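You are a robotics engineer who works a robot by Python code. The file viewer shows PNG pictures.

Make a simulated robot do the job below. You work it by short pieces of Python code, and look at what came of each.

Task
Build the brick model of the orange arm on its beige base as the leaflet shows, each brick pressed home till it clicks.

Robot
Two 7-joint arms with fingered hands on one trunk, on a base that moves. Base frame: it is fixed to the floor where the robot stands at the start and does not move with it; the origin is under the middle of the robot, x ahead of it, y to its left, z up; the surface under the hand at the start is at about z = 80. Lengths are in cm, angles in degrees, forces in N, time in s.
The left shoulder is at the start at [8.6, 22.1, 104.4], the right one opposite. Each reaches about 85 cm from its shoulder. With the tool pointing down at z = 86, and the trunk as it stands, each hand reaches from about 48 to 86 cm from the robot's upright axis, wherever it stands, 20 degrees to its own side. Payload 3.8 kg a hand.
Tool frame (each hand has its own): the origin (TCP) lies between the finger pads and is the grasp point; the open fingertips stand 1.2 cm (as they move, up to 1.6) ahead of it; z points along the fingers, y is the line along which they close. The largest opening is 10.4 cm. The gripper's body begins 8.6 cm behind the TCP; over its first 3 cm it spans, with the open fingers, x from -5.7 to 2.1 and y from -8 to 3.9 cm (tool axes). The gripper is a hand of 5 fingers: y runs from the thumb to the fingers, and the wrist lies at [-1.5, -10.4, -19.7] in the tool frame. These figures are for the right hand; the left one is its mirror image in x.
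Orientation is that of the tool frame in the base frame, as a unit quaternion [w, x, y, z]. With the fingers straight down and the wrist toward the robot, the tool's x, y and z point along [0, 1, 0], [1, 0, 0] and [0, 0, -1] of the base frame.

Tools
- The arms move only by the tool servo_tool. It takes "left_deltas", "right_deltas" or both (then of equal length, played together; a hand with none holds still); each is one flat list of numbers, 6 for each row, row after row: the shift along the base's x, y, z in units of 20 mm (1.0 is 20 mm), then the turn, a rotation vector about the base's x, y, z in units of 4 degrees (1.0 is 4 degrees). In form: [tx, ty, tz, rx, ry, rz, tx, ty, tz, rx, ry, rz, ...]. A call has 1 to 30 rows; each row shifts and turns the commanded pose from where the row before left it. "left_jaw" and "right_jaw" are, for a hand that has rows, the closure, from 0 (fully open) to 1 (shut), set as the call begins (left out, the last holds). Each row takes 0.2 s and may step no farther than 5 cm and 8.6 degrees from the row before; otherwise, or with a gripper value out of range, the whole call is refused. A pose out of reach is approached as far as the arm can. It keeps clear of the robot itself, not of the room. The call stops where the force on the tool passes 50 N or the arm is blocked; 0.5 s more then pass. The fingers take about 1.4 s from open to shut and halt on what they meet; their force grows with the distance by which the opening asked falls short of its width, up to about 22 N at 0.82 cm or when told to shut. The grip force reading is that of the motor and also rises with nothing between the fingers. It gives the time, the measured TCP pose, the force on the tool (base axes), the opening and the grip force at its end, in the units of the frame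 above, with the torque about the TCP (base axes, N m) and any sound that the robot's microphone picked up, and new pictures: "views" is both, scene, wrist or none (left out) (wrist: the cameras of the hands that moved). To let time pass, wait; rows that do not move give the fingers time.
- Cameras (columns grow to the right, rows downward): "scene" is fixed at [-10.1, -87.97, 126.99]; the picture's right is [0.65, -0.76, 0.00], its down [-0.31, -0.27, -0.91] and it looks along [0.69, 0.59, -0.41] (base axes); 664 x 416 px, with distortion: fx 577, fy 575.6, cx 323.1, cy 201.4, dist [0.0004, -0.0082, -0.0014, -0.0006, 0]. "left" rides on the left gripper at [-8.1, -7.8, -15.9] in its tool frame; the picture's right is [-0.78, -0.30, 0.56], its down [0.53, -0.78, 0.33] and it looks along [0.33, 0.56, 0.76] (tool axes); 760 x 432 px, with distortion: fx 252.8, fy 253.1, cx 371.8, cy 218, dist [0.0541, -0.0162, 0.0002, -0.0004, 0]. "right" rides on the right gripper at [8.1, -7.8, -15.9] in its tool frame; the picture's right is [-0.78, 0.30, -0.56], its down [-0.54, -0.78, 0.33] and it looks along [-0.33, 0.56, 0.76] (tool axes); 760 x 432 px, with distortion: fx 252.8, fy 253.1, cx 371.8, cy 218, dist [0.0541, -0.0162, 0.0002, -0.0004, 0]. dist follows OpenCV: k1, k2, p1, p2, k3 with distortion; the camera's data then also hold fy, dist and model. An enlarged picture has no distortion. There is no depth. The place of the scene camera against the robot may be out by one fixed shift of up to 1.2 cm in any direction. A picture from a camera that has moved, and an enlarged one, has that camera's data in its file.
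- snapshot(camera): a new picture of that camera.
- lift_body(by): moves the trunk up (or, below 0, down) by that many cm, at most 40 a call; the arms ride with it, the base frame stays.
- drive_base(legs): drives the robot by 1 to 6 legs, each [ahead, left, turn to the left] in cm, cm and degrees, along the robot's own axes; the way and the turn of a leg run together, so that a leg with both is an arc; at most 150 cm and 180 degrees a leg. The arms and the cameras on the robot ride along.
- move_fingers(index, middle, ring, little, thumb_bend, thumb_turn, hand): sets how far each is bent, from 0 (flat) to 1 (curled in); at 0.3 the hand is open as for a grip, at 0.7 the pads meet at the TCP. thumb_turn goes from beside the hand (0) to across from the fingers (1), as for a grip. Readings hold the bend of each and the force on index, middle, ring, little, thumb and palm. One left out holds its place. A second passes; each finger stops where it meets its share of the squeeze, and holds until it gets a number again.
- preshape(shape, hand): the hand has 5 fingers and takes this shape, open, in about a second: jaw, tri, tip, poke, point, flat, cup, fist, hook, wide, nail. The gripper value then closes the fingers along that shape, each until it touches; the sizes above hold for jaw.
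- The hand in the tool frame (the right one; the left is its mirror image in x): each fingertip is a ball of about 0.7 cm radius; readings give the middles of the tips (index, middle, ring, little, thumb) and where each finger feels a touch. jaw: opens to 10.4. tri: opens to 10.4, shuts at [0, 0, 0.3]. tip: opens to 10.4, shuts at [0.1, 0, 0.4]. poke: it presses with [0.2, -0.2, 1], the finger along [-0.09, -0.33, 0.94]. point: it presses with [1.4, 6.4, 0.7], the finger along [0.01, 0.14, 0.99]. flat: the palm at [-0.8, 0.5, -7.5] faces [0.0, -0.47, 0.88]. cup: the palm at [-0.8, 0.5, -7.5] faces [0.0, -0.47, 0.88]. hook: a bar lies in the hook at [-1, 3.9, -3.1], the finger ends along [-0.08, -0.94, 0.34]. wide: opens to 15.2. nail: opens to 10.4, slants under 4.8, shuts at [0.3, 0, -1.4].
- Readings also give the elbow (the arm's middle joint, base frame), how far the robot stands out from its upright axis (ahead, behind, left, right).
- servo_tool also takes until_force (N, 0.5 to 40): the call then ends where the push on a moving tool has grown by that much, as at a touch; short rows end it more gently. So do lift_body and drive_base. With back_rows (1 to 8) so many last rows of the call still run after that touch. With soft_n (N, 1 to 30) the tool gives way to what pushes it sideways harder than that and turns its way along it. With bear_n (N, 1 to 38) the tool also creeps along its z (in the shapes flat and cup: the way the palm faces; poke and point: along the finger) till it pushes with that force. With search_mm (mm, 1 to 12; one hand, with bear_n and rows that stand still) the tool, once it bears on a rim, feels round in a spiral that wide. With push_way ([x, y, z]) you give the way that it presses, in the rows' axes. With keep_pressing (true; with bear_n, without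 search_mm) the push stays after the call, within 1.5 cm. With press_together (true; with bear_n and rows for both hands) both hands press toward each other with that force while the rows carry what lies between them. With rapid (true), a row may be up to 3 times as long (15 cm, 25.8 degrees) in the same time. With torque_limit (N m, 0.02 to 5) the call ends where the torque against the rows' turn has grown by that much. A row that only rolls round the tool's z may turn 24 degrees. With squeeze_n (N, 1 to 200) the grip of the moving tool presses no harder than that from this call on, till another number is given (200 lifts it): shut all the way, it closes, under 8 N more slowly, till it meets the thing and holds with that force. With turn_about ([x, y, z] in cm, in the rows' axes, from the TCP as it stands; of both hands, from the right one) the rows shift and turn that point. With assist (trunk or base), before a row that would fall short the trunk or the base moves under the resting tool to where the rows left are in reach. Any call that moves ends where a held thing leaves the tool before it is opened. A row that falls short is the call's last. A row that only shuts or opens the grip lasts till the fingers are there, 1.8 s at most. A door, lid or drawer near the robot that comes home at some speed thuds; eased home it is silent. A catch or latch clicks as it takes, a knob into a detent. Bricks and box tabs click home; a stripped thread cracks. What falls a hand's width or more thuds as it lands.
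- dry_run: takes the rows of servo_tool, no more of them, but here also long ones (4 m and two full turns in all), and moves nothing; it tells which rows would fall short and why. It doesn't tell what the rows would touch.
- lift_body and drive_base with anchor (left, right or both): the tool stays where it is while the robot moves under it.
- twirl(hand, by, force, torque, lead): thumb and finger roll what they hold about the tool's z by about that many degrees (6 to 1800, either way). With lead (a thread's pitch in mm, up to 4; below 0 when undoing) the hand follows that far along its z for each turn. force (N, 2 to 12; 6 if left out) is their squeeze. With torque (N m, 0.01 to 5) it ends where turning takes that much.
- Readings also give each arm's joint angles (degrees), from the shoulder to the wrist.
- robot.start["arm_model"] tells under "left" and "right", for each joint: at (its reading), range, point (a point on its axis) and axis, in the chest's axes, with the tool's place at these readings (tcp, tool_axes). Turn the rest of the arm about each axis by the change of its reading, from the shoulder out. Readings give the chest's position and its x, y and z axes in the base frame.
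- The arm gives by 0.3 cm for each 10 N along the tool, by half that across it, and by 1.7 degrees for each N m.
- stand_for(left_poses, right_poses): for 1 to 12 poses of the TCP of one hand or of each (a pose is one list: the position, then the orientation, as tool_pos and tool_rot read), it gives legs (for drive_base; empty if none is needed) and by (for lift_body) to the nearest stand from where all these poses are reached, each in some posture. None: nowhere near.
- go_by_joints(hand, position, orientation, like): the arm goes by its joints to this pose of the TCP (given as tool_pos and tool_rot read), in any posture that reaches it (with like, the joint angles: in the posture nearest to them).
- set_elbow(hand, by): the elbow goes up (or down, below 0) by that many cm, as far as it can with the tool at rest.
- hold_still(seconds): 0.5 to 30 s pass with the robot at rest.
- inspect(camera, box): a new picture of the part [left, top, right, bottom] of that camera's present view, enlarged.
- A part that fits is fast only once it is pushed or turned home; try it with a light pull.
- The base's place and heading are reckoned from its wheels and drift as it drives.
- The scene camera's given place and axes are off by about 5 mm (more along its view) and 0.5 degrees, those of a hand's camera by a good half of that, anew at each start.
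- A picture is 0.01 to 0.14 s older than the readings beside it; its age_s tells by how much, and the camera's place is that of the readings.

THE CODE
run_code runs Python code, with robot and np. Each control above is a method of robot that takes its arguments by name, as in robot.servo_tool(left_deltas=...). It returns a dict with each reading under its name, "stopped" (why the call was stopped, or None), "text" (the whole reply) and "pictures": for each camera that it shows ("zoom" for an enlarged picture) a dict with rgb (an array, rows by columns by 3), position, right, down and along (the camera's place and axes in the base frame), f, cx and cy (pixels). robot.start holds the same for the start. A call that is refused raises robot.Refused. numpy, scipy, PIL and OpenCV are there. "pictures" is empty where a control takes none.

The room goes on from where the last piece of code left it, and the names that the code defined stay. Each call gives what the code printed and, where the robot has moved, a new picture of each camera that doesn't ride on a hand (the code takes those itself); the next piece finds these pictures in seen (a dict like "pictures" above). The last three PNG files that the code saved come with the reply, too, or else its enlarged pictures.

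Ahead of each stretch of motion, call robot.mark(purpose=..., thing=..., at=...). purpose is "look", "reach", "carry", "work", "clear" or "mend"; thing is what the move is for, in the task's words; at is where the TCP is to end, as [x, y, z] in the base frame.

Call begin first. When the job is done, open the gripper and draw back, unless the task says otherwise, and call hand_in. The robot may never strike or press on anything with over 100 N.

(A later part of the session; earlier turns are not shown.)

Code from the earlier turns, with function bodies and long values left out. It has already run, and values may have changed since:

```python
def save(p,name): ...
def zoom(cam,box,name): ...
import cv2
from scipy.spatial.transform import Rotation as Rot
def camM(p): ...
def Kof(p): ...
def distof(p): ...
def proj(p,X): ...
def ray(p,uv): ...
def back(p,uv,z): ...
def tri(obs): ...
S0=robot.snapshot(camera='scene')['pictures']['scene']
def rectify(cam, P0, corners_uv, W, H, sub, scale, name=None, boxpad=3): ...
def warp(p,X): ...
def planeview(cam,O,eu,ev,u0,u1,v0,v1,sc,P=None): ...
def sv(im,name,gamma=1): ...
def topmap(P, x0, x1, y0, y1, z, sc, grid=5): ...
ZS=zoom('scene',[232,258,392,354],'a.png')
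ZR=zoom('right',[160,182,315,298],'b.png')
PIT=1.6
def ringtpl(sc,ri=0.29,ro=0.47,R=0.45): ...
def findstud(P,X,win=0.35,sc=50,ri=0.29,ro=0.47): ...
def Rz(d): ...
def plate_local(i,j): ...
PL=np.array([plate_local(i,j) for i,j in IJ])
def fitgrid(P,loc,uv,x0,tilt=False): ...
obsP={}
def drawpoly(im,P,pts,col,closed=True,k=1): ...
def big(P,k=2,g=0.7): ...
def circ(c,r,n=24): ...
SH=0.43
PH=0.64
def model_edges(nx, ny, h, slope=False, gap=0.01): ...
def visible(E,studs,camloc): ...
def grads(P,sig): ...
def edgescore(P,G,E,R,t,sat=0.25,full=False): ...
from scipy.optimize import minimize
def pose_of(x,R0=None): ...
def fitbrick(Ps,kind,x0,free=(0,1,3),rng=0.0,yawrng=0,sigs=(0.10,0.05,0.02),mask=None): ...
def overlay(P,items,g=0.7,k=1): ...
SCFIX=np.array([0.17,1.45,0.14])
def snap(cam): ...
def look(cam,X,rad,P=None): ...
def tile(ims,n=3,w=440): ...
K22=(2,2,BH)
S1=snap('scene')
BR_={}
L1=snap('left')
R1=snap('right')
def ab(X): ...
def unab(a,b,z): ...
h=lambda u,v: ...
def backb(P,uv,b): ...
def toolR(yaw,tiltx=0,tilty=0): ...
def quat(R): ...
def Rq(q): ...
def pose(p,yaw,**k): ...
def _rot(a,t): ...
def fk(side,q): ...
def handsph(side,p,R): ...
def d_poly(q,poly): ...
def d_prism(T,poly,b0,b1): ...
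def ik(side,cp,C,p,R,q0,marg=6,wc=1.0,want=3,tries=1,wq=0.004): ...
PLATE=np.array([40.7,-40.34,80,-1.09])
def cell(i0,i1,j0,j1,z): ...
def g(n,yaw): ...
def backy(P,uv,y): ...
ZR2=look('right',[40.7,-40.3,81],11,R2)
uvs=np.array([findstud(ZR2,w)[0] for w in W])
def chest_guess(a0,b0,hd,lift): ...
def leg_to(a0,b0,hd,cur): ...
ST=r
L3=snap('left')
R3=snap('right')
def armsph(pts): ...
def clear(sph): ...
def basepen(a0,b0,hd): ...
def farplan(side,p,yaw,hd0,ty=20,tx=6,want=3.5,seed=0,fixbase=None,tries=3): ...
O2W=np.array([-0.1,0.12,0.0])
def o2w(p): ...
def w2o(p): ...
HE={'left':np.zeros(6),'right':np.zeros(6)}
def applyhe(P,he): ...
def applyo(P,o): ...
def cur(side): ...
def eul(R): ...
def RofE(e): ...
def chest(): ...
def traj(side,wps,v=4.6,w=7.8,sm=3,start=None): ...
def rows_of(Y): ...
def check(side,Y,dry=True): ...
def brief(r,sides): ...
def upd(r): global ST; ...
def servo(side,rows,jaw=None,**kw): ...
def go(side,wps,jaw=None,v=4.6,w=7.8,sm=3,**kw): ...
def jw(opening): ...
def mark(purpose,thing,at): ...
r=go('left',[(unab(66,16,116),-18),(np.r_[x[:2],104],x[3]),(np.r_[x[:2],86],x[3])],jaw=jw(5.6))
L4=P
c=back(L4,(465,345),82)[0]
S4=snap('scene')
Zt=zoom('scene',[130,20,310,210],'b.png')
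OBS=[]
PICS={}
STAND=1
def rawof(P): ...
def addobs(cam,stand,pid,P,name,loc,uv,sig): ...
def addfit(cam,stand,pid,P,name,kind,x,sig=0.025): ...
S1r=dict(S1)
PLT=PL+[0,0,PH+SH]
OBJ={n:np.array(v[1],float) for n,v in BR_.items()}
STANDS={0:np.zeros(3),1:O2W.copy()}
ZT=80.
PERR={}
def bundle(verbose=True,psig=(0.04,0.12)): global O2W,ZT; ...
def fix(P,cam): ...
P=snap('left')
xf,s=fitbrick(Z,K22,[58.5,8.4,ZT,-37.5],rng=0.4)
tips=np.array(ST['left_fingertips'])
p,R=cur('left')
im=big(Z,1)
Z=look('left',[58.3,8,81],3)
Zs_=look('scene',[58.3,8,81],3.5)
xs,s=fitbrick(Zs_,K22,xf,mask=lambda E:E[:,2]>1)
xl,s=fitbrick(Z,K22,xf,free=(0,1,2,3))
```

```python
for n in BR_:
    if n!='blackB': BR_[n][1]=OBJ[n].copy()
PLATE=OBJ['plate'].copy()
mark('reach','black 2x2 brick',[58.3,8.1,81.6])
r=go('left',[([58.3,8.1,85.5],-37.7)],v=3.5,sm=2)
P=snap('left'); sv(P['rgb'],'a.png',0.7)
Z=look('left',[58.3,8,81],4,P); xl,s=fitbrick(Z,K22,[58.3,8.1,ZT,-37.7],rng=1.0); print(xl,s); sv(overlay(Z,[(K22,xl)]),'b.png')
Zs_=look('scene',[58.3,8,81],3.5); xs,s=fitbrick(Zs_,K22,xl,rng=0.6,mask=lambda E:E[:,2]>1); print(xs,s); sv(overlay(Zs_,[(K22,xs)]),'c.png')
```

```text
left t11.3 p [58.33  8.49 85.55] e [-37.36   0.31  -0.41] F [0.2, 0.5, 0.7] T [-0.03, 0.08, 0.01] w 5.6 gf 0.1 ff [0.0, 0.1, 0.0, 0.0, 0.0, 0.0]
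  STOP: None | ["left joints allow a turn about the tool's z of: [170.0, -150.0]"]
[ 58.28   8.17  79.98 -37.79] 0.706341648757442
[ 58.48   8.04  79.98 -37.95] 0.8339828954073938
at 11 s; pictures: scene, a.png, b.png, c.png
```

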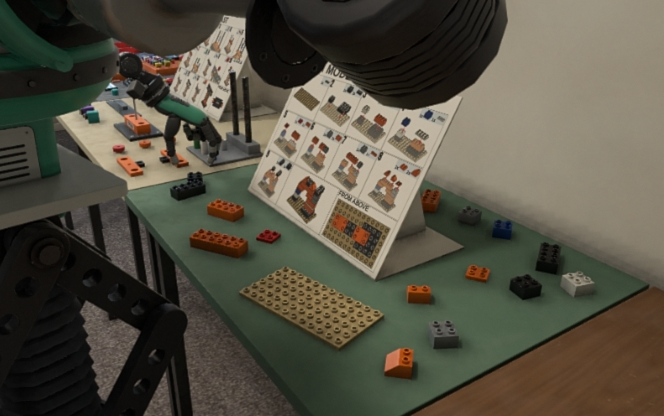

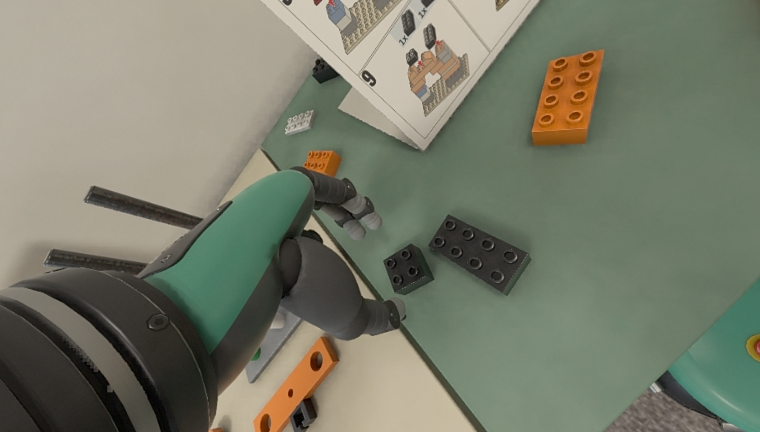

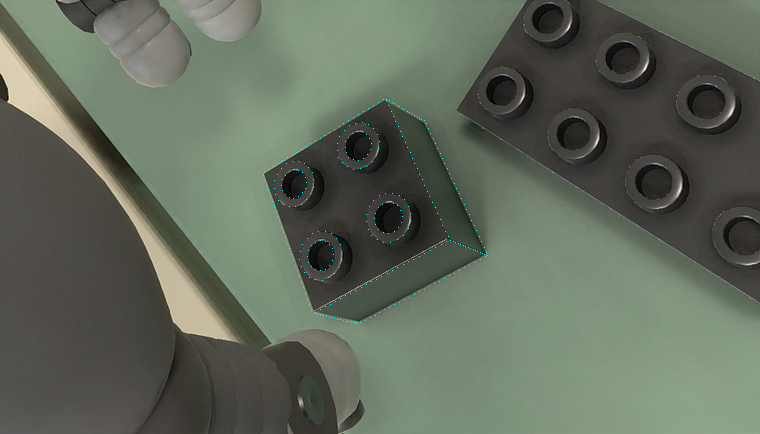

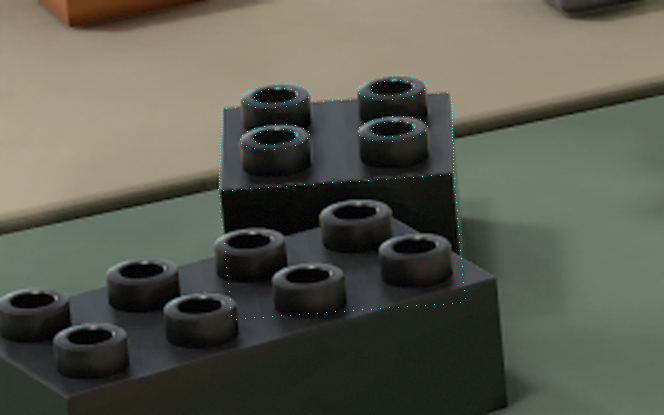

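```python
def go(side,wps,jaw=None,v=4.6,w=7.8,sm=3,settle=2,**kw):
    r=rows_of(traj(side,wps,v,w,sm))
    if settle: r=np.vstack([r,np.zeros((settle,6))])
    return servo(side,r,jaw,**kw)
def brief(r,sides):
    for s in sides:
        p,R=cur(s); print(s,'t%.1f'%r['time'],'p',p,'e',eul(R),'F',r[s+'_ft_force'],'T',r[s+'_torque'],'w',r[s+'_gripper_width'],'gf',r[s+'_grip_force'],'ff',r[s+'_finger forces'])
    ex=[l for l in r['text'].split('\n') if not any(l.startswith(k) for k in('time','left_','right_','trunk','robot x','stands','chest','left joints allow','right joints allow'))]
    if r['stopped'] or ex: print('  STOP:',r['stopped'],'|',ex)
r=go('left',[([58.35,8.12,81.65],-37.8)],v=2.0,sm=2,settle=1)
r=servo('left',np.zeros(6),jaw=1)
print(r['left_fingertips'])
P=snap('left'); Z=look('left',[58.3,8,81],3.5,P); xl,s=fitbrick(Z,K22,[58.3,8.1,ZT,-37.7,0,0],rng=0.4,free=(0,1,2,3,4,5)); print(xl,s); sv(overlay(Z,[(K22,xl)]),'b.png')
Zs_=look('scene',[58.3,8,81],3.5); xs,s=fitbrick(Zs_,K22,xl[:4],rng=0.4,mask=lambda E:E[:,2]>1); print(xs,s); sv(overlay(Zs_,[(K22,xs)]),'c.png')
```

```text
left t12.3 p [58.46  8.04 81.61] e [-37.97  -0.26   0.25] F [0.2, -0.2, 0.3] T [0.0, 0.03, 0.02] w 5.6 gf 0.0 ff [0.1, 0.0, 0.0, 0.0, 0.0, 0.1]
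left t14.2 p [58.44  8.04 81.64] e [-37.97  -0.26   0.25] F [-0.7, 0.7, 0.2] T [-0.02, 0.01, 0.01] w 2.44 gf 22.4 ff [11.1, 10.5, 0.1, 0.0, 21.3, 0.0]
[[-0.9, 1.92, 0.38], [0.93, 1.9, 0.39], [2.45, -0.65, -6.01], [3.6, -0.81, -6.64], [-0.02, -2.19, 0.34]]
[ 58.48   8.16  79.91 -37.84   1.24  -0.68] 0.6895338646590143
[ 58.77   8.24  79.91 -38.41] 0.7826952058405044
at 14 s; pictures: scene, b.png, c.png
```

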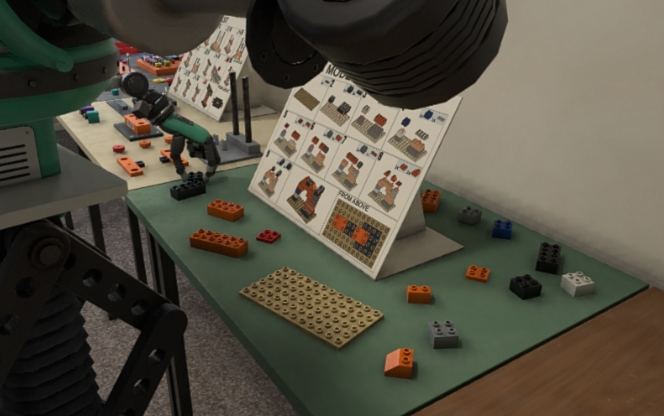

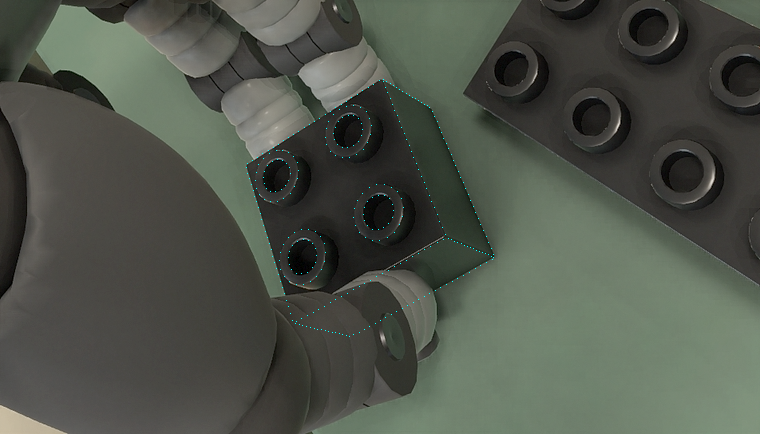

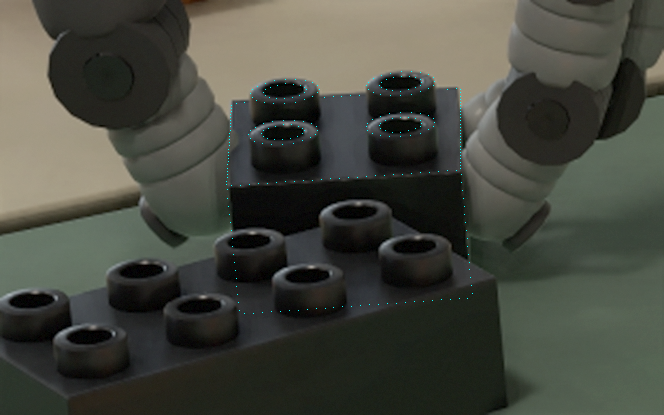

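```python
DIM=dict(gap=0.01,SH=0.43,ro=0.47,ri=0.29)
def model_edges(nx,ny,h,slope=False):
    gap=DIM['gap'];SH=DIM['SH']
    a=nx*PIT/2-gap; b=ny*PIT/2-gap; E=[]
    def seg(p,q,n1,n2):
        p=np.array(p,float);q=np.array(q,float); L=np.linalg.norm(q-p); n=max(2,int(round(L/0.16)))
        for t in (np.arange(n)+0.5)/n: E.append((*(p+(q-p)*t),*((q-p)/L),*n1,*n2))
    X,Y,Z=np.eye(3)
    if not slope:
        for s in (1,-1):
            seg([s*a,-b,h],[s*a,b,h],s*X,Z); seg([-a,s*b,h],[a,s*b,h],s*Y,Z)
            for t in (1,-1): seg([s*a,t*b,0],[s*a,t*b,h],s*X,t*Y)
        studs=[[(i-(nx-1)/2)*PIT,(j-(ny-1)/2)*PIT,h+SH] for i in range(nx) for j in range(ny)]
    else:
        lo=0.65; ns=np.array([0,h-lo,b]); ns/=np.linalg.norm(ns)
        seg([-a,-b,h],[a,-b,h],-Y,Z); seg([-a,0,h],[a,0,h],ns,Z); seg([-a,b,lo],[a,b,lo],ns,Y)
        for s in (1,-1):
            seg([s*a,-b,h],[s*a,0,h],s*X,Z); seg([s*a,0,h],[s*a,b,lo],s*X,ns)
            seg([s*a,-b,0],[s*a,-b,h],s*X,-Y); seg([s*a,b,0],[s*a,b,lo],s*X,Y)
        studs=[[s*PIT/2,-PIT/2,h+SH] for s in (1,-1)]
    for s in (1,-1):
        seg([s*a,-b,0],[s*a,b,0],s*X,s*X); seg([-a,s*b,0],[a,s*b,0],s*Y,s*Y)
    for c in studs:
        for r,n in ((DIM['ro'],20),(DIM['ri'],16)):
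            for t in np.arange(n)*2*np.pi/n: E.append((c[0]+r*np.cos(t),c[1]+r*np.sin(t),c[2],-np.sin(t),np.cos(t),0,*Z,*Z))
    return np.array(E),np.array(studs)
Sx=snap('scene')
for n in ['white','or4A','oplate','red','greyA']:
    kind,x=BR_[n]; Z=look('scene',x[:3]+[0,0,1],1+kind[1]*0.7,Sx); G=grads(Z,1.0)
    DIM.update(gap=0.01,SH=0.43,ro=0.47,ri=0.29); E0,st0=model_edges(*kind); R,t=pose_of(x); ok=visible(E0,st0,(Z['position']-t)@R)
    def f(u):
        DIM.update(gap=u[3],SH=u[4],ro=u[5],ri=u[6]); E,_=model_edges(kind[0],kind[1],kind[2]+u[7])
        if len(E)!=len(ok): return 0
        return -edgescore(Z,G,E[ok],*pose_of([x[0]+u[0],x[1]+u[1],x[2],x[3]+u[2]*20]),sat=1.0)
    u0=np.array([0,0,0,.01,.43,.47,.29,0]); s=minimize(f,u0,method='Nelder-Mead',options=dict(initial_simplex=np.vstack([u0,u0+0.02*np.eye(8)]),xatol=2e-3,fatol=1e-5,maxfev=500))
    print(n,np.array2string(s.x,precision=3),-s.fun,-f(u0))
DIM.update(gap=0.01,SH=0.43,ro=0.47,ri=0.29)
```

```text
white [-0.002  0.001  0.001  0.027  0.419  0.462  0.289  0.013] 0.4819085877116621 0.4309481752580826
or4A [ 0.014  0.029  0.013  0.028  0.425  0.463  0.283 -0.031] 0.5406239841799928 0.46737872650939494
oplate [ 0.052  0.029  0.007  0.022  0.422  0.462  0.289 -0.028] 0.5093467146763145 0.44622472976428695
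red [ 0.022  0.03  -0.007  0.033  0.425  0.464  0.285 -0.03 ] 0.5150061383879454 0.44887103689595537
greyA [-0.006 -0.009  0.011  0.025  0.418  0.46   0.291  0.017] 0.4230262399035785 0.3705414850937745
at 14 s; pictures: 163_zoom.png, 164_zoom.png, 165_zoom.png
```

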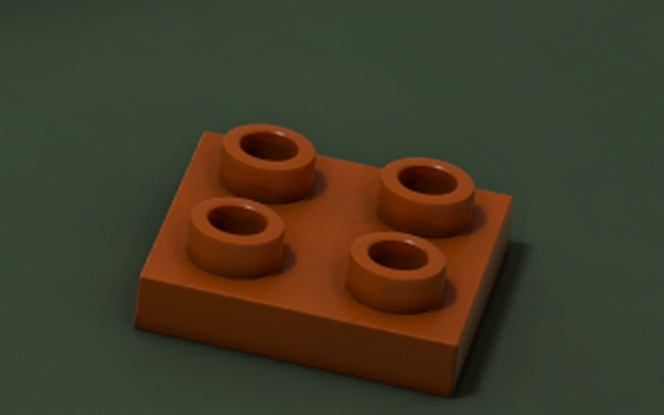

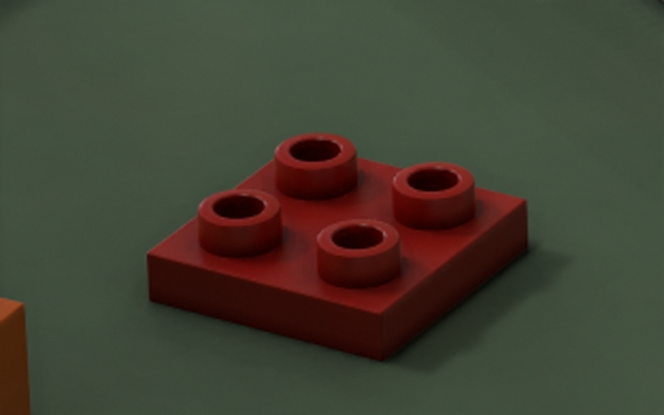

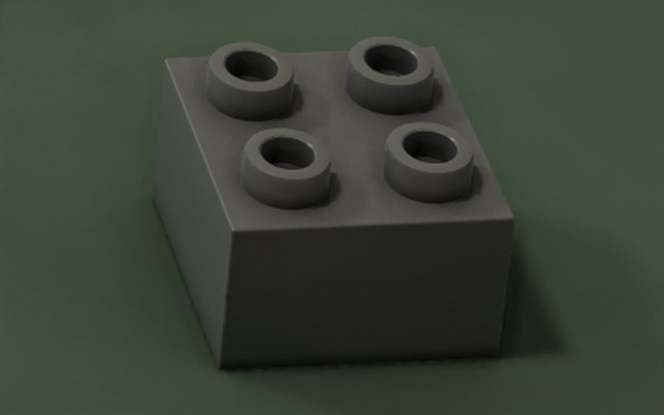

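```python
DIM.update(gap=0.027,SH=0.42,ro=0.462,ri=0.287); SH=0.42; PLT=PL+[0,0,PH+SH]
def capsule_mask(side,P,Wp):
    # True where the world points are not hidden by thumb or fingers
    p,R=cur(side); tips=np.array(ST[side+'_fingertips']); c=P['position']; ok=np.ones(len(Wp),bool)
    th=tips[4]; sph=[(th,0.95),(th+[0,-0.7,-1.0],1.15),(th+[0,-1.2,-2.2],1.2),(th+[0,-1.5,-3.6],1.3),(np.array([0,-4.4,-5.5]),1.7),(np.array([0,-4.6,-7.5]),2.0)]
    for k in(0,1): sph+=[(tips[k],0.8),(tips[k]+[0,0.8,-1.0],0.9)]
    d=Wp-c; L=np.linalg.norm(d,axis=1); d=d/L[:,None]
    for s,r in sph:
        v=R@s+p-c; t=d@v; ok&=~((v@v-t*t<r*r)&(t<L-0.15))
    return ok
def fitheld(side,kind,x0,P=None,free=(0,1,2,3,4,5),rng=0.3,name=None):
    x0=np.r_[x0,0,0][:6]; Z=look(side,x0[:3]+[0,0,1],1.6+kind[1]*0.75,P); R,t=pose_of(x0)
    x,s=fitbrick(Z,kind,x0,rng=rng,free=free,sigs=(0.08,0.04,0.02,0.015),mask=lambda E:capsule_mask(side,Z,E[:,:3]@R.T+t))
    if name: sv(overlay(Z,[(kind,x)]),name)
    return x,s,Z
def intool(side,x):
    p,R=cur(side); Rb,t=pose_of(x); return R.T@(t-p),R.T@Rb
def x_of(t,Rb):
    yaw=np.degrees(np.arctan2(Rb[1,0]-Rb[0,1],Rb[0,0]+Rb[1,1])); rv=Rot.from_matrix(Rb@Rz(-yaw)).as_rotvec(degrees=True); return np.r_[t,yaw,rv[:2]]
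def predheld(side,G):
    p,R=cur(side); return x_of(R@G[0]+p,R@G[1])
def toolfor(G,pos,yaw):
    R=Rz(yaw)@G[1].T; return np.array(pos,float)-R@G[0],eul(R)
xh,s,Z=fitheld('left',K22,xl,name='a.png'); print(xh,s)
xh,s,Z=fitheld('left',K22,np.r_[xh[:4],0,0],free=(0,1,2,3)); print(xh,s)
G=intool('left',xh); print(G[0])
tp,te=toolfor(G,cell(1,2,2,3,PH+SH+0.9),PLATE[3]); print(tp,te)
p,R=cur('left')
wps=[(p+[0,0,4.5],eul(R),3),(tp+[2,12,3.5],te*[1,1,1]+[-8,0,0]),(tp+[0,1,2.0],te,3.5),(tp,te,1.5)]
check('left',traj('left',wps))
mark('carry','black 2x2 brick',tp-[0,0,1.3])
r=go('left',wps)
P=snap('left'); sv(P['rgb'],'b.png',0.7)
xh,s,Z=fitheld('left',K22,predheld('left',G),P,name='c.png'); print(predheld('left',G),xh,s)
```

```text
[ 58.37   8.15  80.07 -37.79   1.42  -0.49] 0.7595583250012651
[ 58.33   8.1   80.09 -37.57   0.     0.  ] 0.6965107141315515
[-0.01 -0.11  1.55]
[ 40.7  -34.43  83.49] [-1.46 -0.26  0.25]
rows 16 hand clr 7.0 at row 0 sph 5; arm clr 25.6 at 0; ikerr 0.0; q_end [ -4. -10. -61.  99. -42. -85.  59.]
every row is in reach
left fingertips at the last pose, as now bent (base frame): [[42.4, -35.5, 83.2], [42.5, -33.7, 83.2], [39.9, -32.0, 89.6], [39.9, -30.9, 90.2], [38.3, -34.5, 83.3]]
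left t18.8 p [ 40.68 -34.55  83.59] e [-1.87 -0.16 -0.  ] F [0.3, -0.5, 0.7] T [0.0, 0.0, 0.01] w 2.22 gf 22.4 ff [11.3, 10.5, 0.0, 0.1, 21.6, 0.0]
[ 40.57 -34.55  82.04  -1.46   0.09  -0.26] [ 40.44 -34.87  82.27  -2.96  -1.48   1.51] 0.7113703274687155
at 19 s; pictures: scene, a.png, b.png, c.png
```

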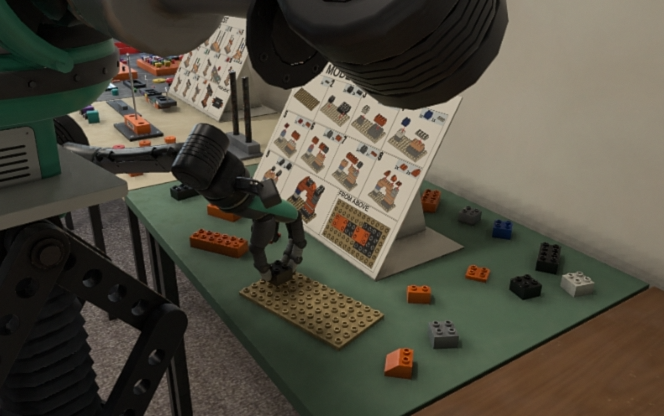

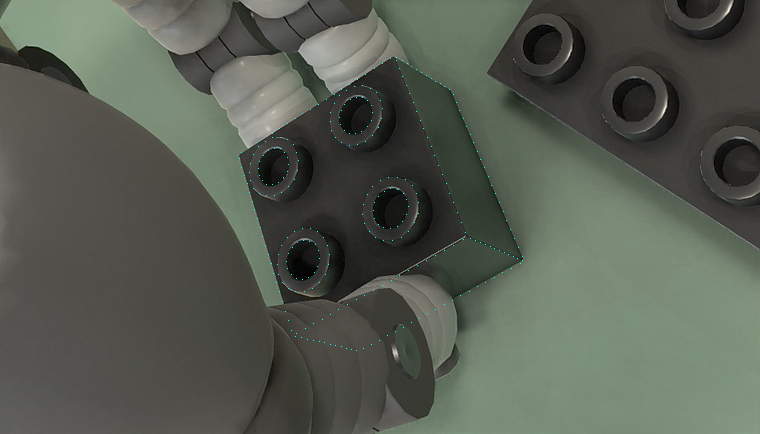

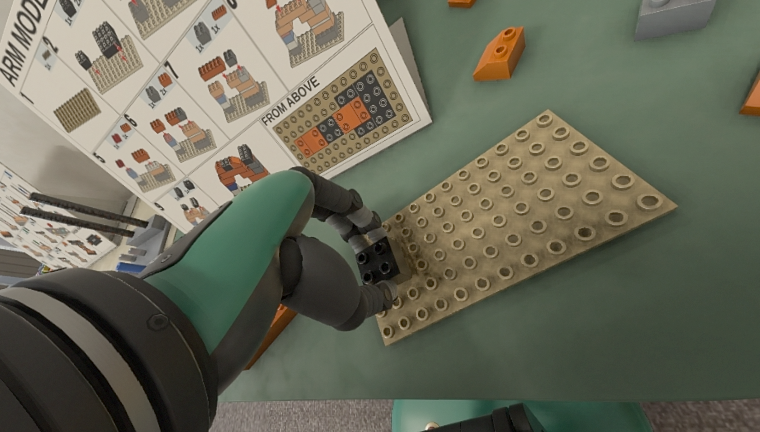

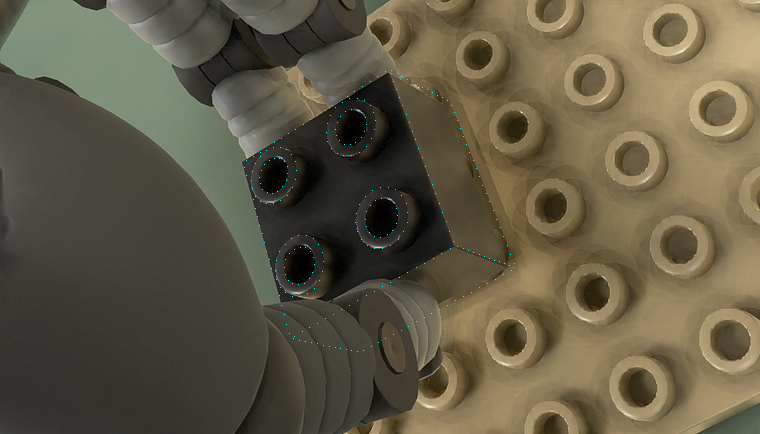

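```python
print(ST['left_fingertips'],ST['left_bend'])
NP=[0]
def seeplate(side,P,ij,rad=7,log=True,show=None,win=0.45):
    loc=np.array([plate_local(i,j) for i,j in ij])+[0,0,PH+SH]; W=loc@Rz(PLATE[3]).T+PLATE[:3]
    Z=look(side,W.mean(0),rad,P); hh,ww=Z['rgb'].shape[:2]; uv=proj(Z,W)
    ok=(uv[:,0]>20)&(uv[:,0]<ww-20)&(uv[:,1]>20)&(uv[:,1]<hh-20)
    if side!='scene': ok&=capsule_mask(side,Z,W)
    loc=loc[ok];W=W[ok]; f=[findstud(Z,w,win=win) for w in W]; uv=np.array([a[0] for a in f]); sc=np.array([a[1] for a in f]); x=np.r_[PLATE]
    keep=sc>0.4*np.median(sc)
    for it in range(3):
        x,e=fitgrid(Z,loc[keep],uv[keep],x); er=np.linalg.norm(proj(Z,loc@Rz(x[3]).T+x[:3])-uv,axis=1); keep=er<max(1.0,2.5*np.median(er))
    x6,e6=fitgrid(Z,loc[keep],uv[keep],x,True); print('plate',side,keep.sum(),x,round(e,2),x6,round(e6,2))
    if show:
        im=big(Z,1)
        for u,k in zip(uv,keep): cv2.circle(im,(int(round(u[0])),int(round(u[1]))),2,(255,0,0) if k else (0,0,255),-1)
        sv(im,show)
    if log:
        NP[0]+=1; k=np.where(keep)[0]; k=k[np.round(np.linspace(0,len(k)-1,min(12,len(k)))).astype(int)]
        addobs(side,STAND,'p%d'%NP[0],Z,PNAME,loc[k],uv[k],0.4)
    return x6
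PNAME='plate'
xp=seeplate('left',P,[(i,j) for i in range(3,10) for j in range(6)],show='a.png')
bundle()
PLATE=OBJ['plate'].copy()
P=snap('left'); xp=seeplate('left',P,[(i,j) for i in range(3,10) for j in range(6)],log=False)
xh,s,Z=fitheld('left',K22,xh,P); print(xh,s)
Zs_=look('scene',xh[:3]+[0,0,1],3.3); sv(overlay(Zs_,[(K22,xh)],k=2,g=0.55),'b.png')
xj,s=fitbrick([Z,Zs_],K22,xh,rng=0.3,free=(0,1,2,3,4,5),sigs=(0.08,0.04,0.02)); print(xj,s); sv(overlay(Z,[(K22,xj)],k=2,g=0.6),'c.png')
print(cell(1,2,2,3,PH))
```

```text
[[-0.88, 1.83, 0.46], [0.88, 1.78, 0.47], [2.49, -0.42, -6.6], [3.69, -0.52, -7.04], [-0.02, -2.19, 0.34]] [0.61, 0.61, 1.0, 1.0, 0.58, 1.0]
plate left 42 [ 40.6  -40.96  80.03  -1.09] 0.11 [ 40.6  -40.96  80.03  -1.12  -0.14   0.  ] 0.1
left [ 0.01  0.09 -0.01  0.01 -0.06  0.03] sd [0.14 0.13 0.13 0.1  0.09 0.1 ]
right [ 0.28  0.11  0.08 -0.12  0.01 -0.2 ] sd [0.16 0.14 0.14 0.09 0.09 0.1 ]
scene [-0.57 -0.36  0.57  0.04 -0.1  -0.11] sd [0.25 0.12 0.14 0.02 0.11 0.05]
ZT 79.98 sd 0.12 O2W [0.06 0.18 0.08] rms 0.27 max 0.86 [] plate [ 40.6  -40.81  79.98  -0.93]
plate left 42 [ 40.63 -40.84  80.02  -0.96] 0.11 [ 40.63 -40.84  80.02  -0.99  -0.11  -0.03] 0.11
[ 40.45 -34.75  82.25  -3.43  -1.37   1.56] 0.6964904692284233
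[ 40.63 -34.54  81.99  -3.07   0.59   0.62] 0.6522880467103269
[ 40.71 -34.41  80.62]
at 19 s; pictures: a.png, b.png, c.png
```

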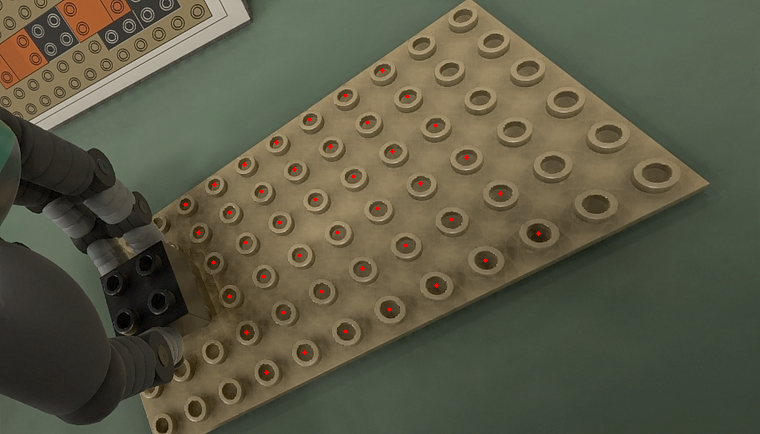

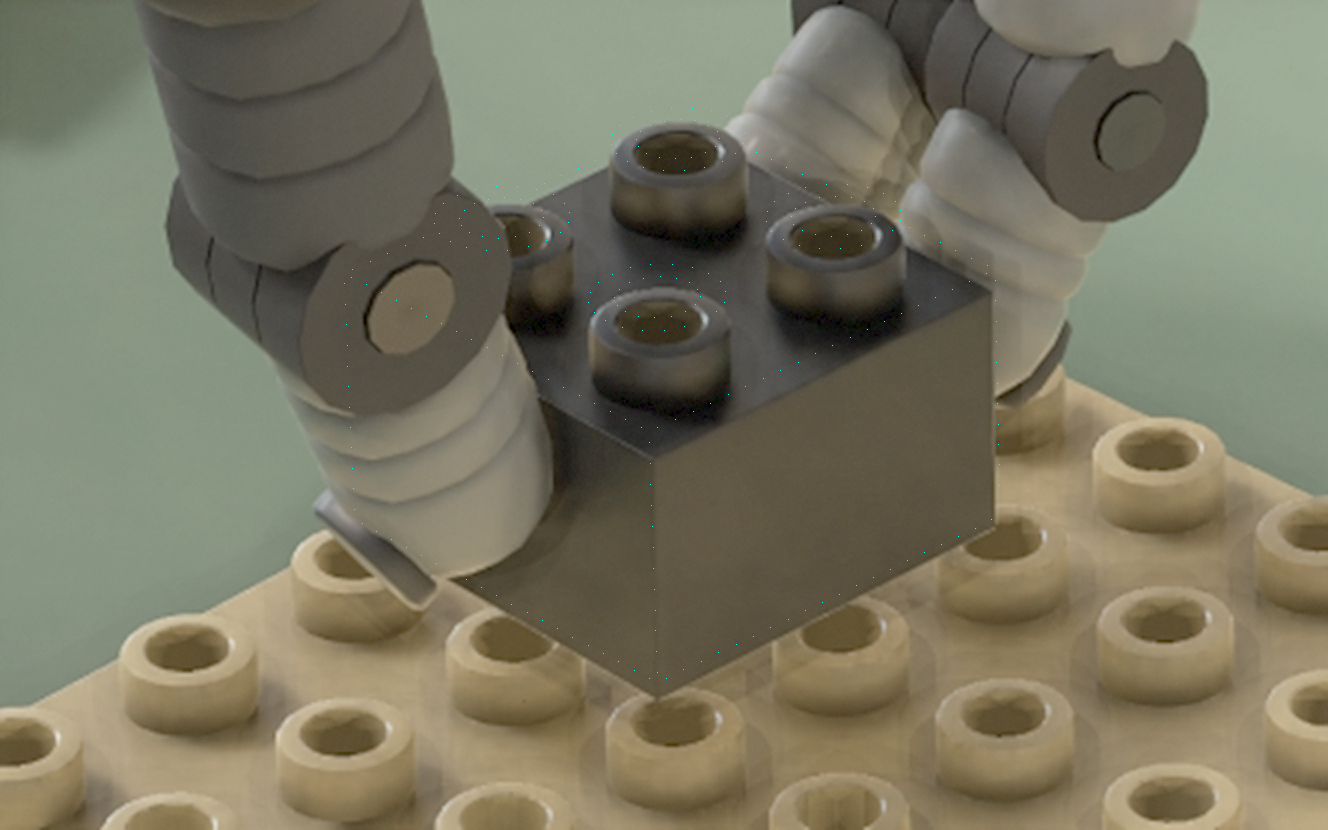

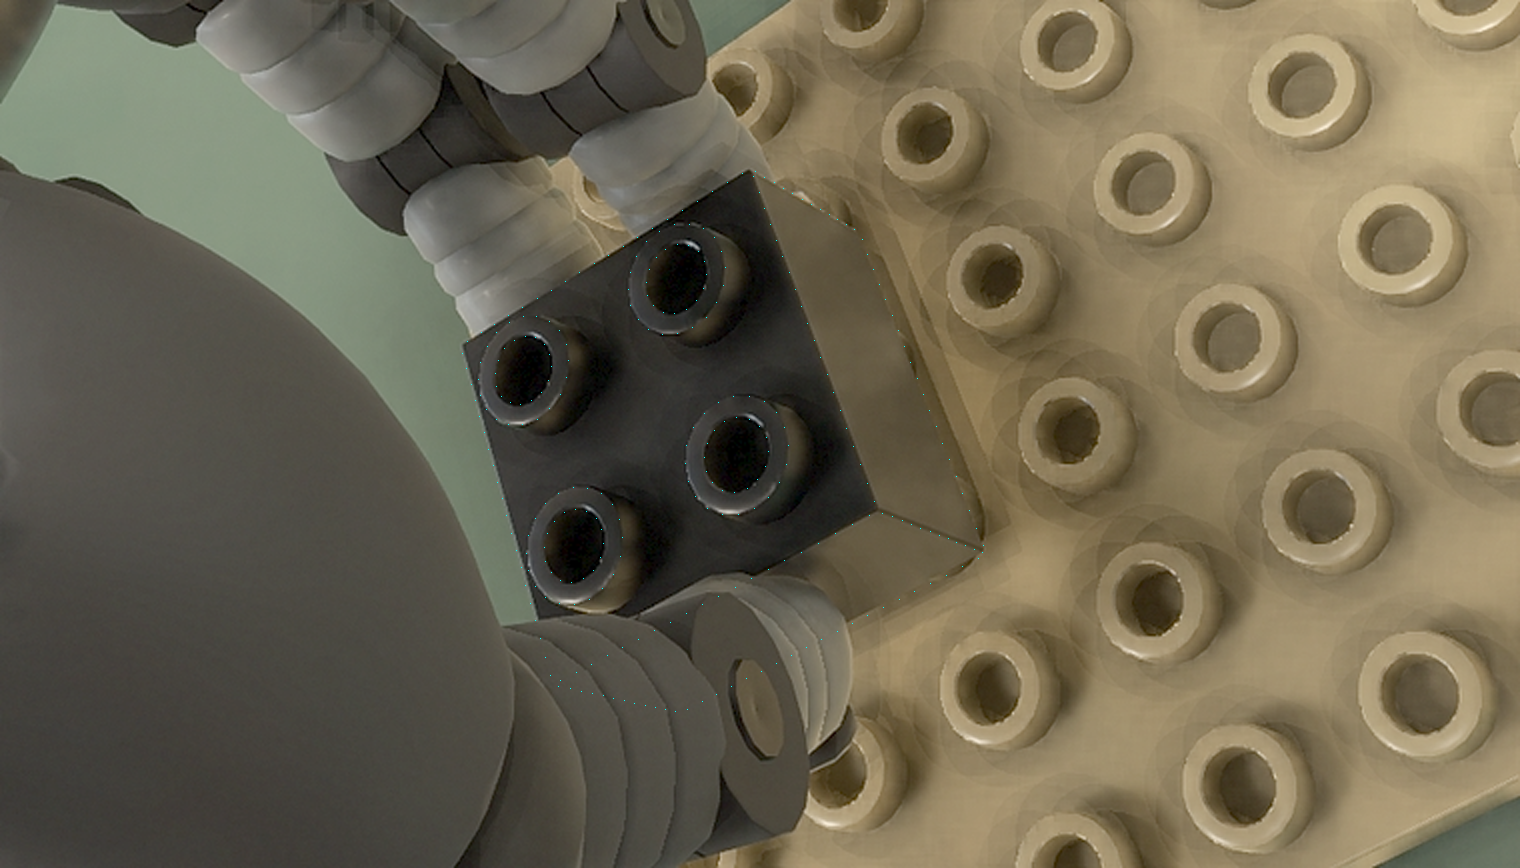

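```python
def fitjoint(side,kind,x0,P=None,scene=True,free=(0,1,2,3,4,5),rng=0.3,name=None,Zs=None):
    x=np.r_[x0,0,0][:6].astype(float); rad=1.6+kind[1]*0.75; Ps=[look(side,x[:3]+[0,0,1],rad,P)]
    if scene: Ps.append(look('scene',x[:3]+[0,0,1],rad))
    E,st=model_edges(*kind); free=list(free)
    for sg in (0.1,0.05,0.025,0.015):
        Gs=[grads(Q,max(0.8,sg*Q['f']/((x[:3]-Q['position'])@Q['along']))) for Q in Ps]
        R,t=pose_of(x); Es=[]
        for Q in Ps:
            e=E[visible(E,st,(Q['position']-t)@R)]
            if side!='scene': e=e[capsule_mask(side,Q,e[:,:3]@R.T+t)]
            Es.append(e)
        scl=np.array([1,1,1,15,15,15])[free]*sg
        def sc(y):
            R,t=pose_of(y); return [edgescore(Q,Gq,e,R,t) for Q,Gq,e in zip(Ps,Gs,Es)]
        if sg==0.1 and rng:
            c=[(np.mean(sc(x+[dx,dy,0,0,0,0])),dx,dy) for dx in np.arange(-rng,rng+.01,0.15) for dy in np.arange(-rng,rng+.01,0.15)]; c.sort(); x[:2]+=c[-1][1:]
        def f(u):
            y=x.copy(); y[free]+=u*scl; return -np.mean(sc(y))+2e-4*(y[4]**2+y[5]**2)
        r=minimize(f,np.zeros(len(free)),method='Nelder-Mead',options=dict(xatol=0.03,fatol=1e-5,initial_simplex=np.vstack([np.zeros(len(free)),np.eye(len(free))])))
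        x[free]+=r.x*scl
    if name:
        ims=[cv2.resize(overlay(Q,[(kind,x)],g=0.6),(700,420)) for Q in Ps]; sv(np.hstack(ims),name)
    return x,np.round(sc(x),2)
xj,s=fitjoint('left',K22,xj,name='a.png'); print(xj,s)
G=intool('left',xj); print(G[0])
tp,te=toolfor(G,cell(1,2,2,3,PH),PLATE[3]); print(tp,te)
mark('work','black 2x2 brick',tp)
r=go('left',[(tp+[0,0,0.75],te,0.4),(tp+[0,0,-0.3],te,0.25)],sm=1,settle=0,until_force=5)
xj,s=fitjoint('left',K22,predheld('left',G),name='a.png'); print(xj,s,cell(1,2,2,3,PH))
```

```text
[ 40.63 -34.54  81.98  -3.     0.47   0.61] [0.72 0.66]
[-0.04 -0.04  1.61]
[ 40.73 -34.35  82.23] [ 0.21 -0.62 -0.63]
left t20.4 p [ 40.62 -34.33  82.68] e [ 0.41 -0.65 -0.32] F [0.5, -0.3, 2.6] T [0.02, -0.02, 0.01] w 2.23 gf 22.2 ff [12.3, 10.6, 0.0, 0.0, 22.3, 0.1]
  STOP: stopped in row 6 (left hand): the force on the tool changed by as much as was asked; the commanded pose now lies on the row's line, as far along as the tool got | ["stopped in row 6 (left hand): the force on the tool changed by as much as was asked; the commanded pose now lies on the row's line, as far along as the tool got"]
[ 40.64 -34.16  80.83  -0.64  -0.15  -0.78] [0.7  0.42] [ 40.71 -34.41  80.62]
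at 20 s; pictures: scene, a.png
```

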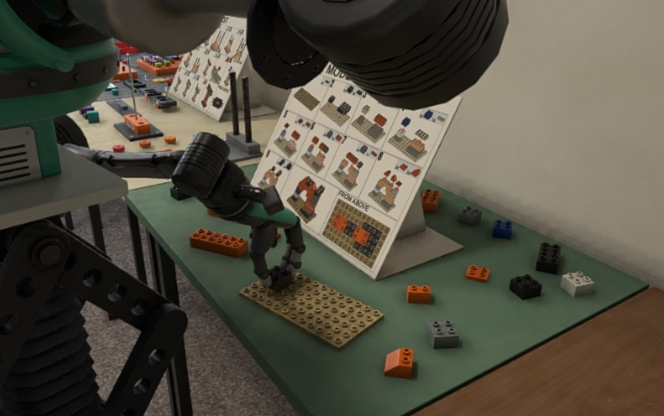

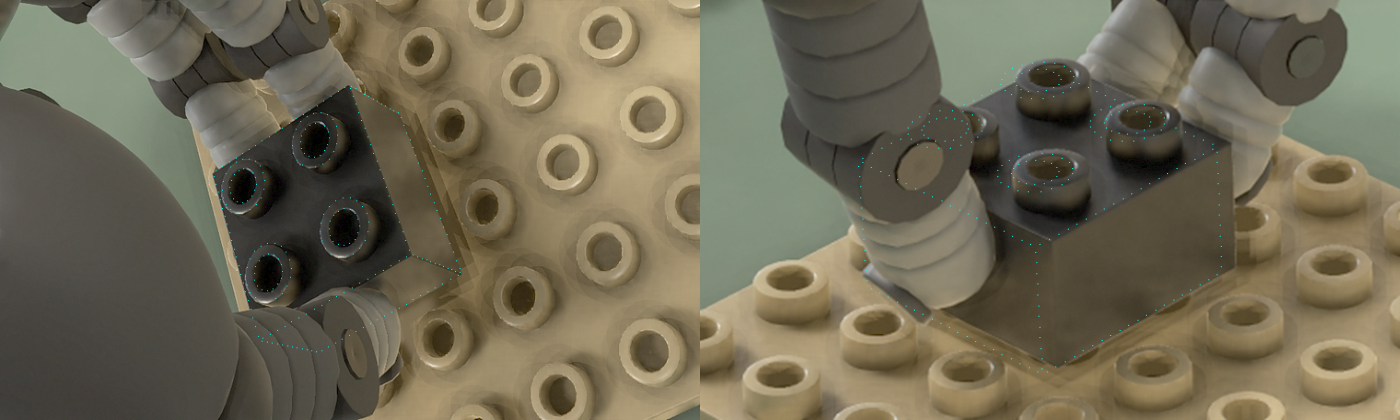

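```python
x0=predheld('left',G); print(x0)
xj,s=fitjoint('left',K22,x0,rng=0,name='a.png'); print(xj,s)
Zs_=look('scene',x0[:3]+[0,0,1],3.1); xs,s=fitbrick(Zs_,K22,x0,free=(0,1,3),sigs=(0.05,0.02),mask=lambda E:capsule_mask('left',Zs_,E[:,:3]@pose_of(x0)[0].T+x0[:3])); print(xs,s,Zs_['raw']['age_s'])
sv(overlay(Zs_,[(K22,xj)],k=2,g=0.55),'b.png')
print(seeplate('scene',None,[(i,j) for i in range(3,12) for j in range(6)],rad=9,log=False))
```

```text
[ 40.59 -34.39  81.07  -0.73  -0.04   0.3 ]
[ 40.56 -34.2   80.96  -0.75   0.06  -0.69] [0.74 0.39]
[ 40.53 -34.5   81.07  -0.02  -0.04   0.3 ] 0.6502761416205909 0.112
plate scene 54 [ 40.6  -40.81  79.99  -0.9 ] 0.09 [ 40.6  -40.81  79.99  -0.91  -0.01  -0.02] 0.09
[ 40.6  -40.81  79.99  -0.91  -0.01  -0.02]
at 20 s; pictures: a.png, b.png
```

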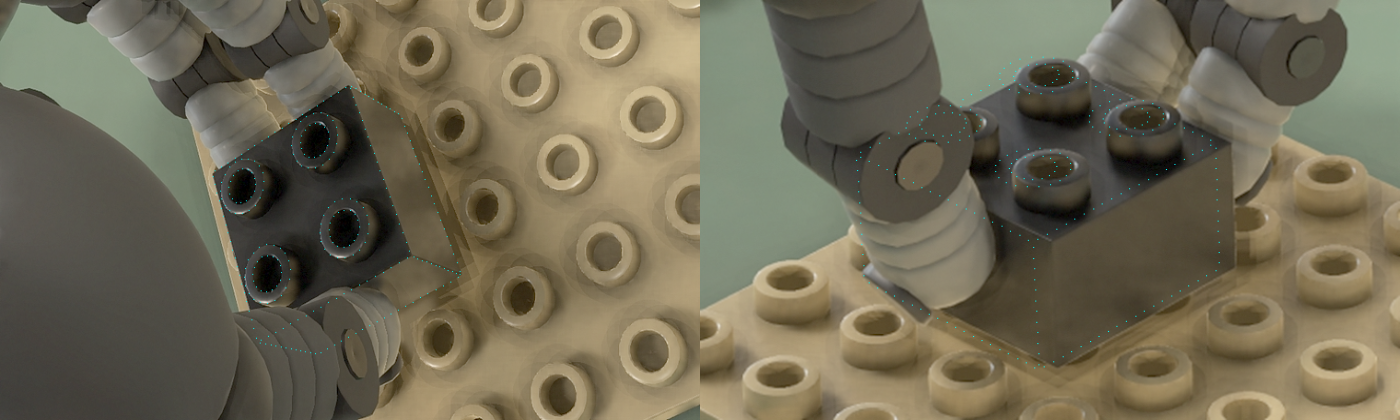

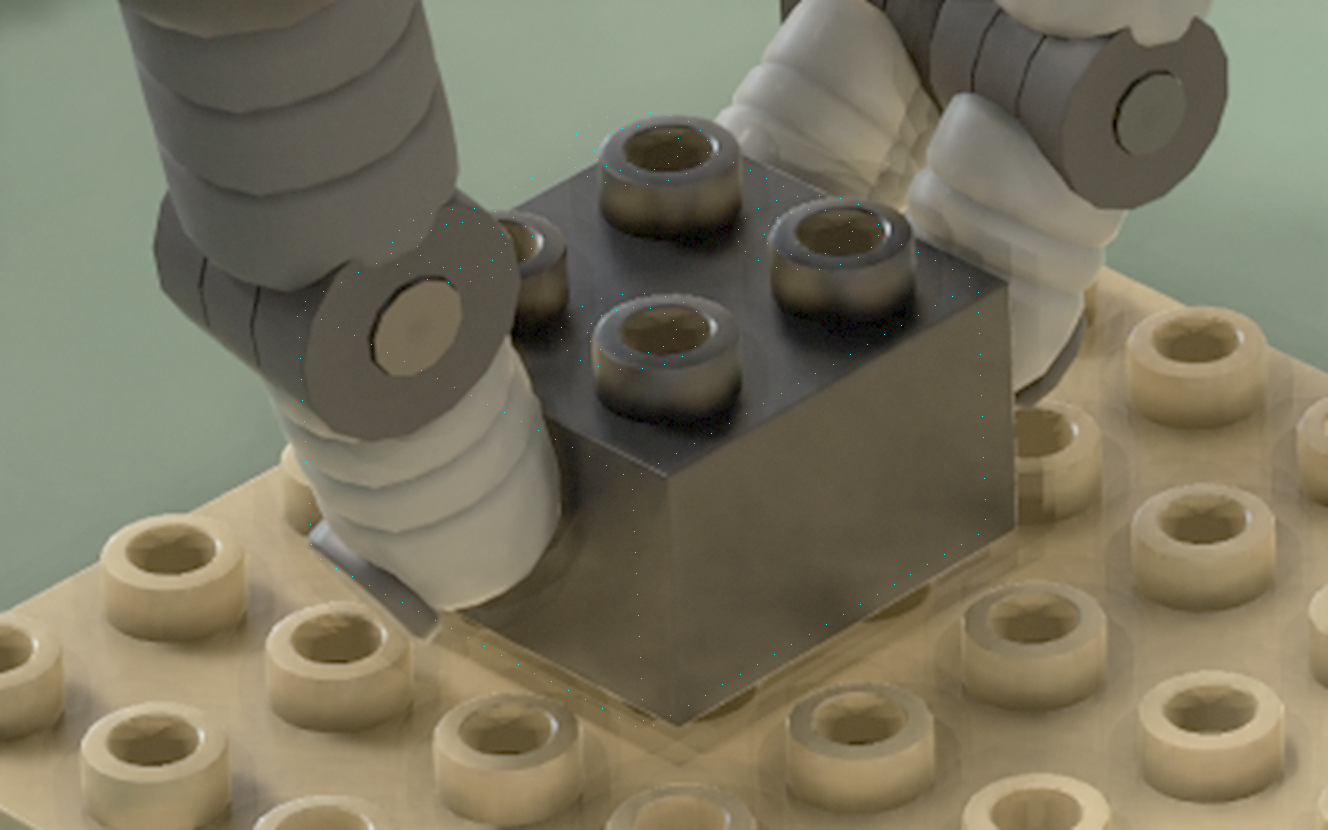

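```python
r=servo('left',np.zeros((3,6)),bear_n=20,search_mm=3)
print(r['text'])
xj,s=fitjoint('left',K22,np.r_[cell(1,2,2,3,PH),PLATE[3]],rng=0,name='a.png'); print(xj,s,cell(1,2,2,3,PH),predheld('left',G))
```

```text
left t36.8 p [ 40.98 -34.33  82.37] e [ 1.54 -1.38 -0.06] F [0.8, 0.0, 1.5] T [0.01, 0.05, -0.02] w 2.33 gf 21.8 ff [10.6, 11.3, 0.1, 0.0, 21.9, 0.0]
  STOP: stopped in row 3 (left hand): it sank and bears again, or is held from two sides; the commanded pose is now the measured one | ['the left tool went since the first touch: [0.26, -0.01, -0.37]', 'heard: click', 'stopped in row 3 (left hand): it sank and bears again, or is held from two sides; the commanded pose is now the measured one']
time: 36.8
left_tool_pos: [40.93, -34.51, 82.37]
left_tool_rot: [0.009, 0.698, 0.716, -0.008]
left_ft_force: [0.8, 0.0, 1.5]
left_mean force: [-0.13, 0.27, 6.75]
left_torque: [0.01, 0.05, -0.02]
left_gripper_width: 2.33
left_grip_force: 21.8
left_shape: tri
left_bend: [0.62, 0.62, 1.0, 1.0, 0.58, 1.0]
left_finger forces: [10.6, 11.3, 0.1, 0.0, 21.9, 0.0]
left_fingertips: [[-0.95, 1.8, 0.27], [0.9, 1.77, 0.34], [2.49, -0.42, -6.6], [3.69, -0.52, -7.04], [0.0, -2.36, 0.44]]
left_touch: [[-0.83, 1.28, 0.33], [0.91, 1.49, 0.31], -, -, [0.06, -1.77, 0.28]]
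left_joint angles: [14.4, -1.9, -75.3, 96.9, -25.0, -93.7, 77.8]
left_elbow: [25.07, -0.49, 98.2]
right_tool_pos: [44.49, -68.6, 132.24]
right_tool_rot: [0.0, 0.729, 0.684, 0.001]
right_ft_force: [-0.2, -0.3, 0.7]
right_mean force: [0.01, -0.05, 0.05]
right_torque: [0.0, 0.0, 0.01]
right_gripper_width: 10.38
right_grip_force: 0.1
right_shape: jaw
right_bend: [0.3, 0.3, 0.3, 0.3, 0.3, 0.97]
right_finger forces: [0.0, 0.0, 0.0, 0.0, 0.0, 0.0]
right_fingertips: [[0.58, 5.83, 0.3], [-1.09, 5.87, 0.42], [-2.77, 5.88, 0.03], [-4.34, 5.75, -1.92], [0.02, -5.92, 0.17]]
right_joint angles: [10.9, 81.7, 47.3, 103.7, 87.2, -109.7, 8.0]
right_elbow: [15.89, -69.53, 124.59]
left joints allow a turn about the tool's z of: [210.0, -20.0]
the left tool went since the first touch: [0.26, -0.01, -0.37]
trunk travel left (down, up): [-33.7, 11.9]
robot x, y, heading: [14.54, -17.97, -3.8]
stands out: [40.7, 38.4, 33.2, 57.1]
chest position: [12.85, -18.13, 126.61]
chest axes: [[0.9971, -0.065, -0.0396], [0.0651, 0.9979, 0.0004], [0.0395, -0.003, 0.9992]]
heard: click
stopped in row 3 (left hand): it sank and bears again, or is held from two sides; the commanded pose is now the measured one
[ 40.86 -34.52  80.67  -0.11   0.27   0.04] [0.71 0.58] [ 40.71 -34.41  80.62] [ 40.94 -34.41  80.76   0.4   -0.78   0.54]
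at 37 s; pictures: scene, a.png
```

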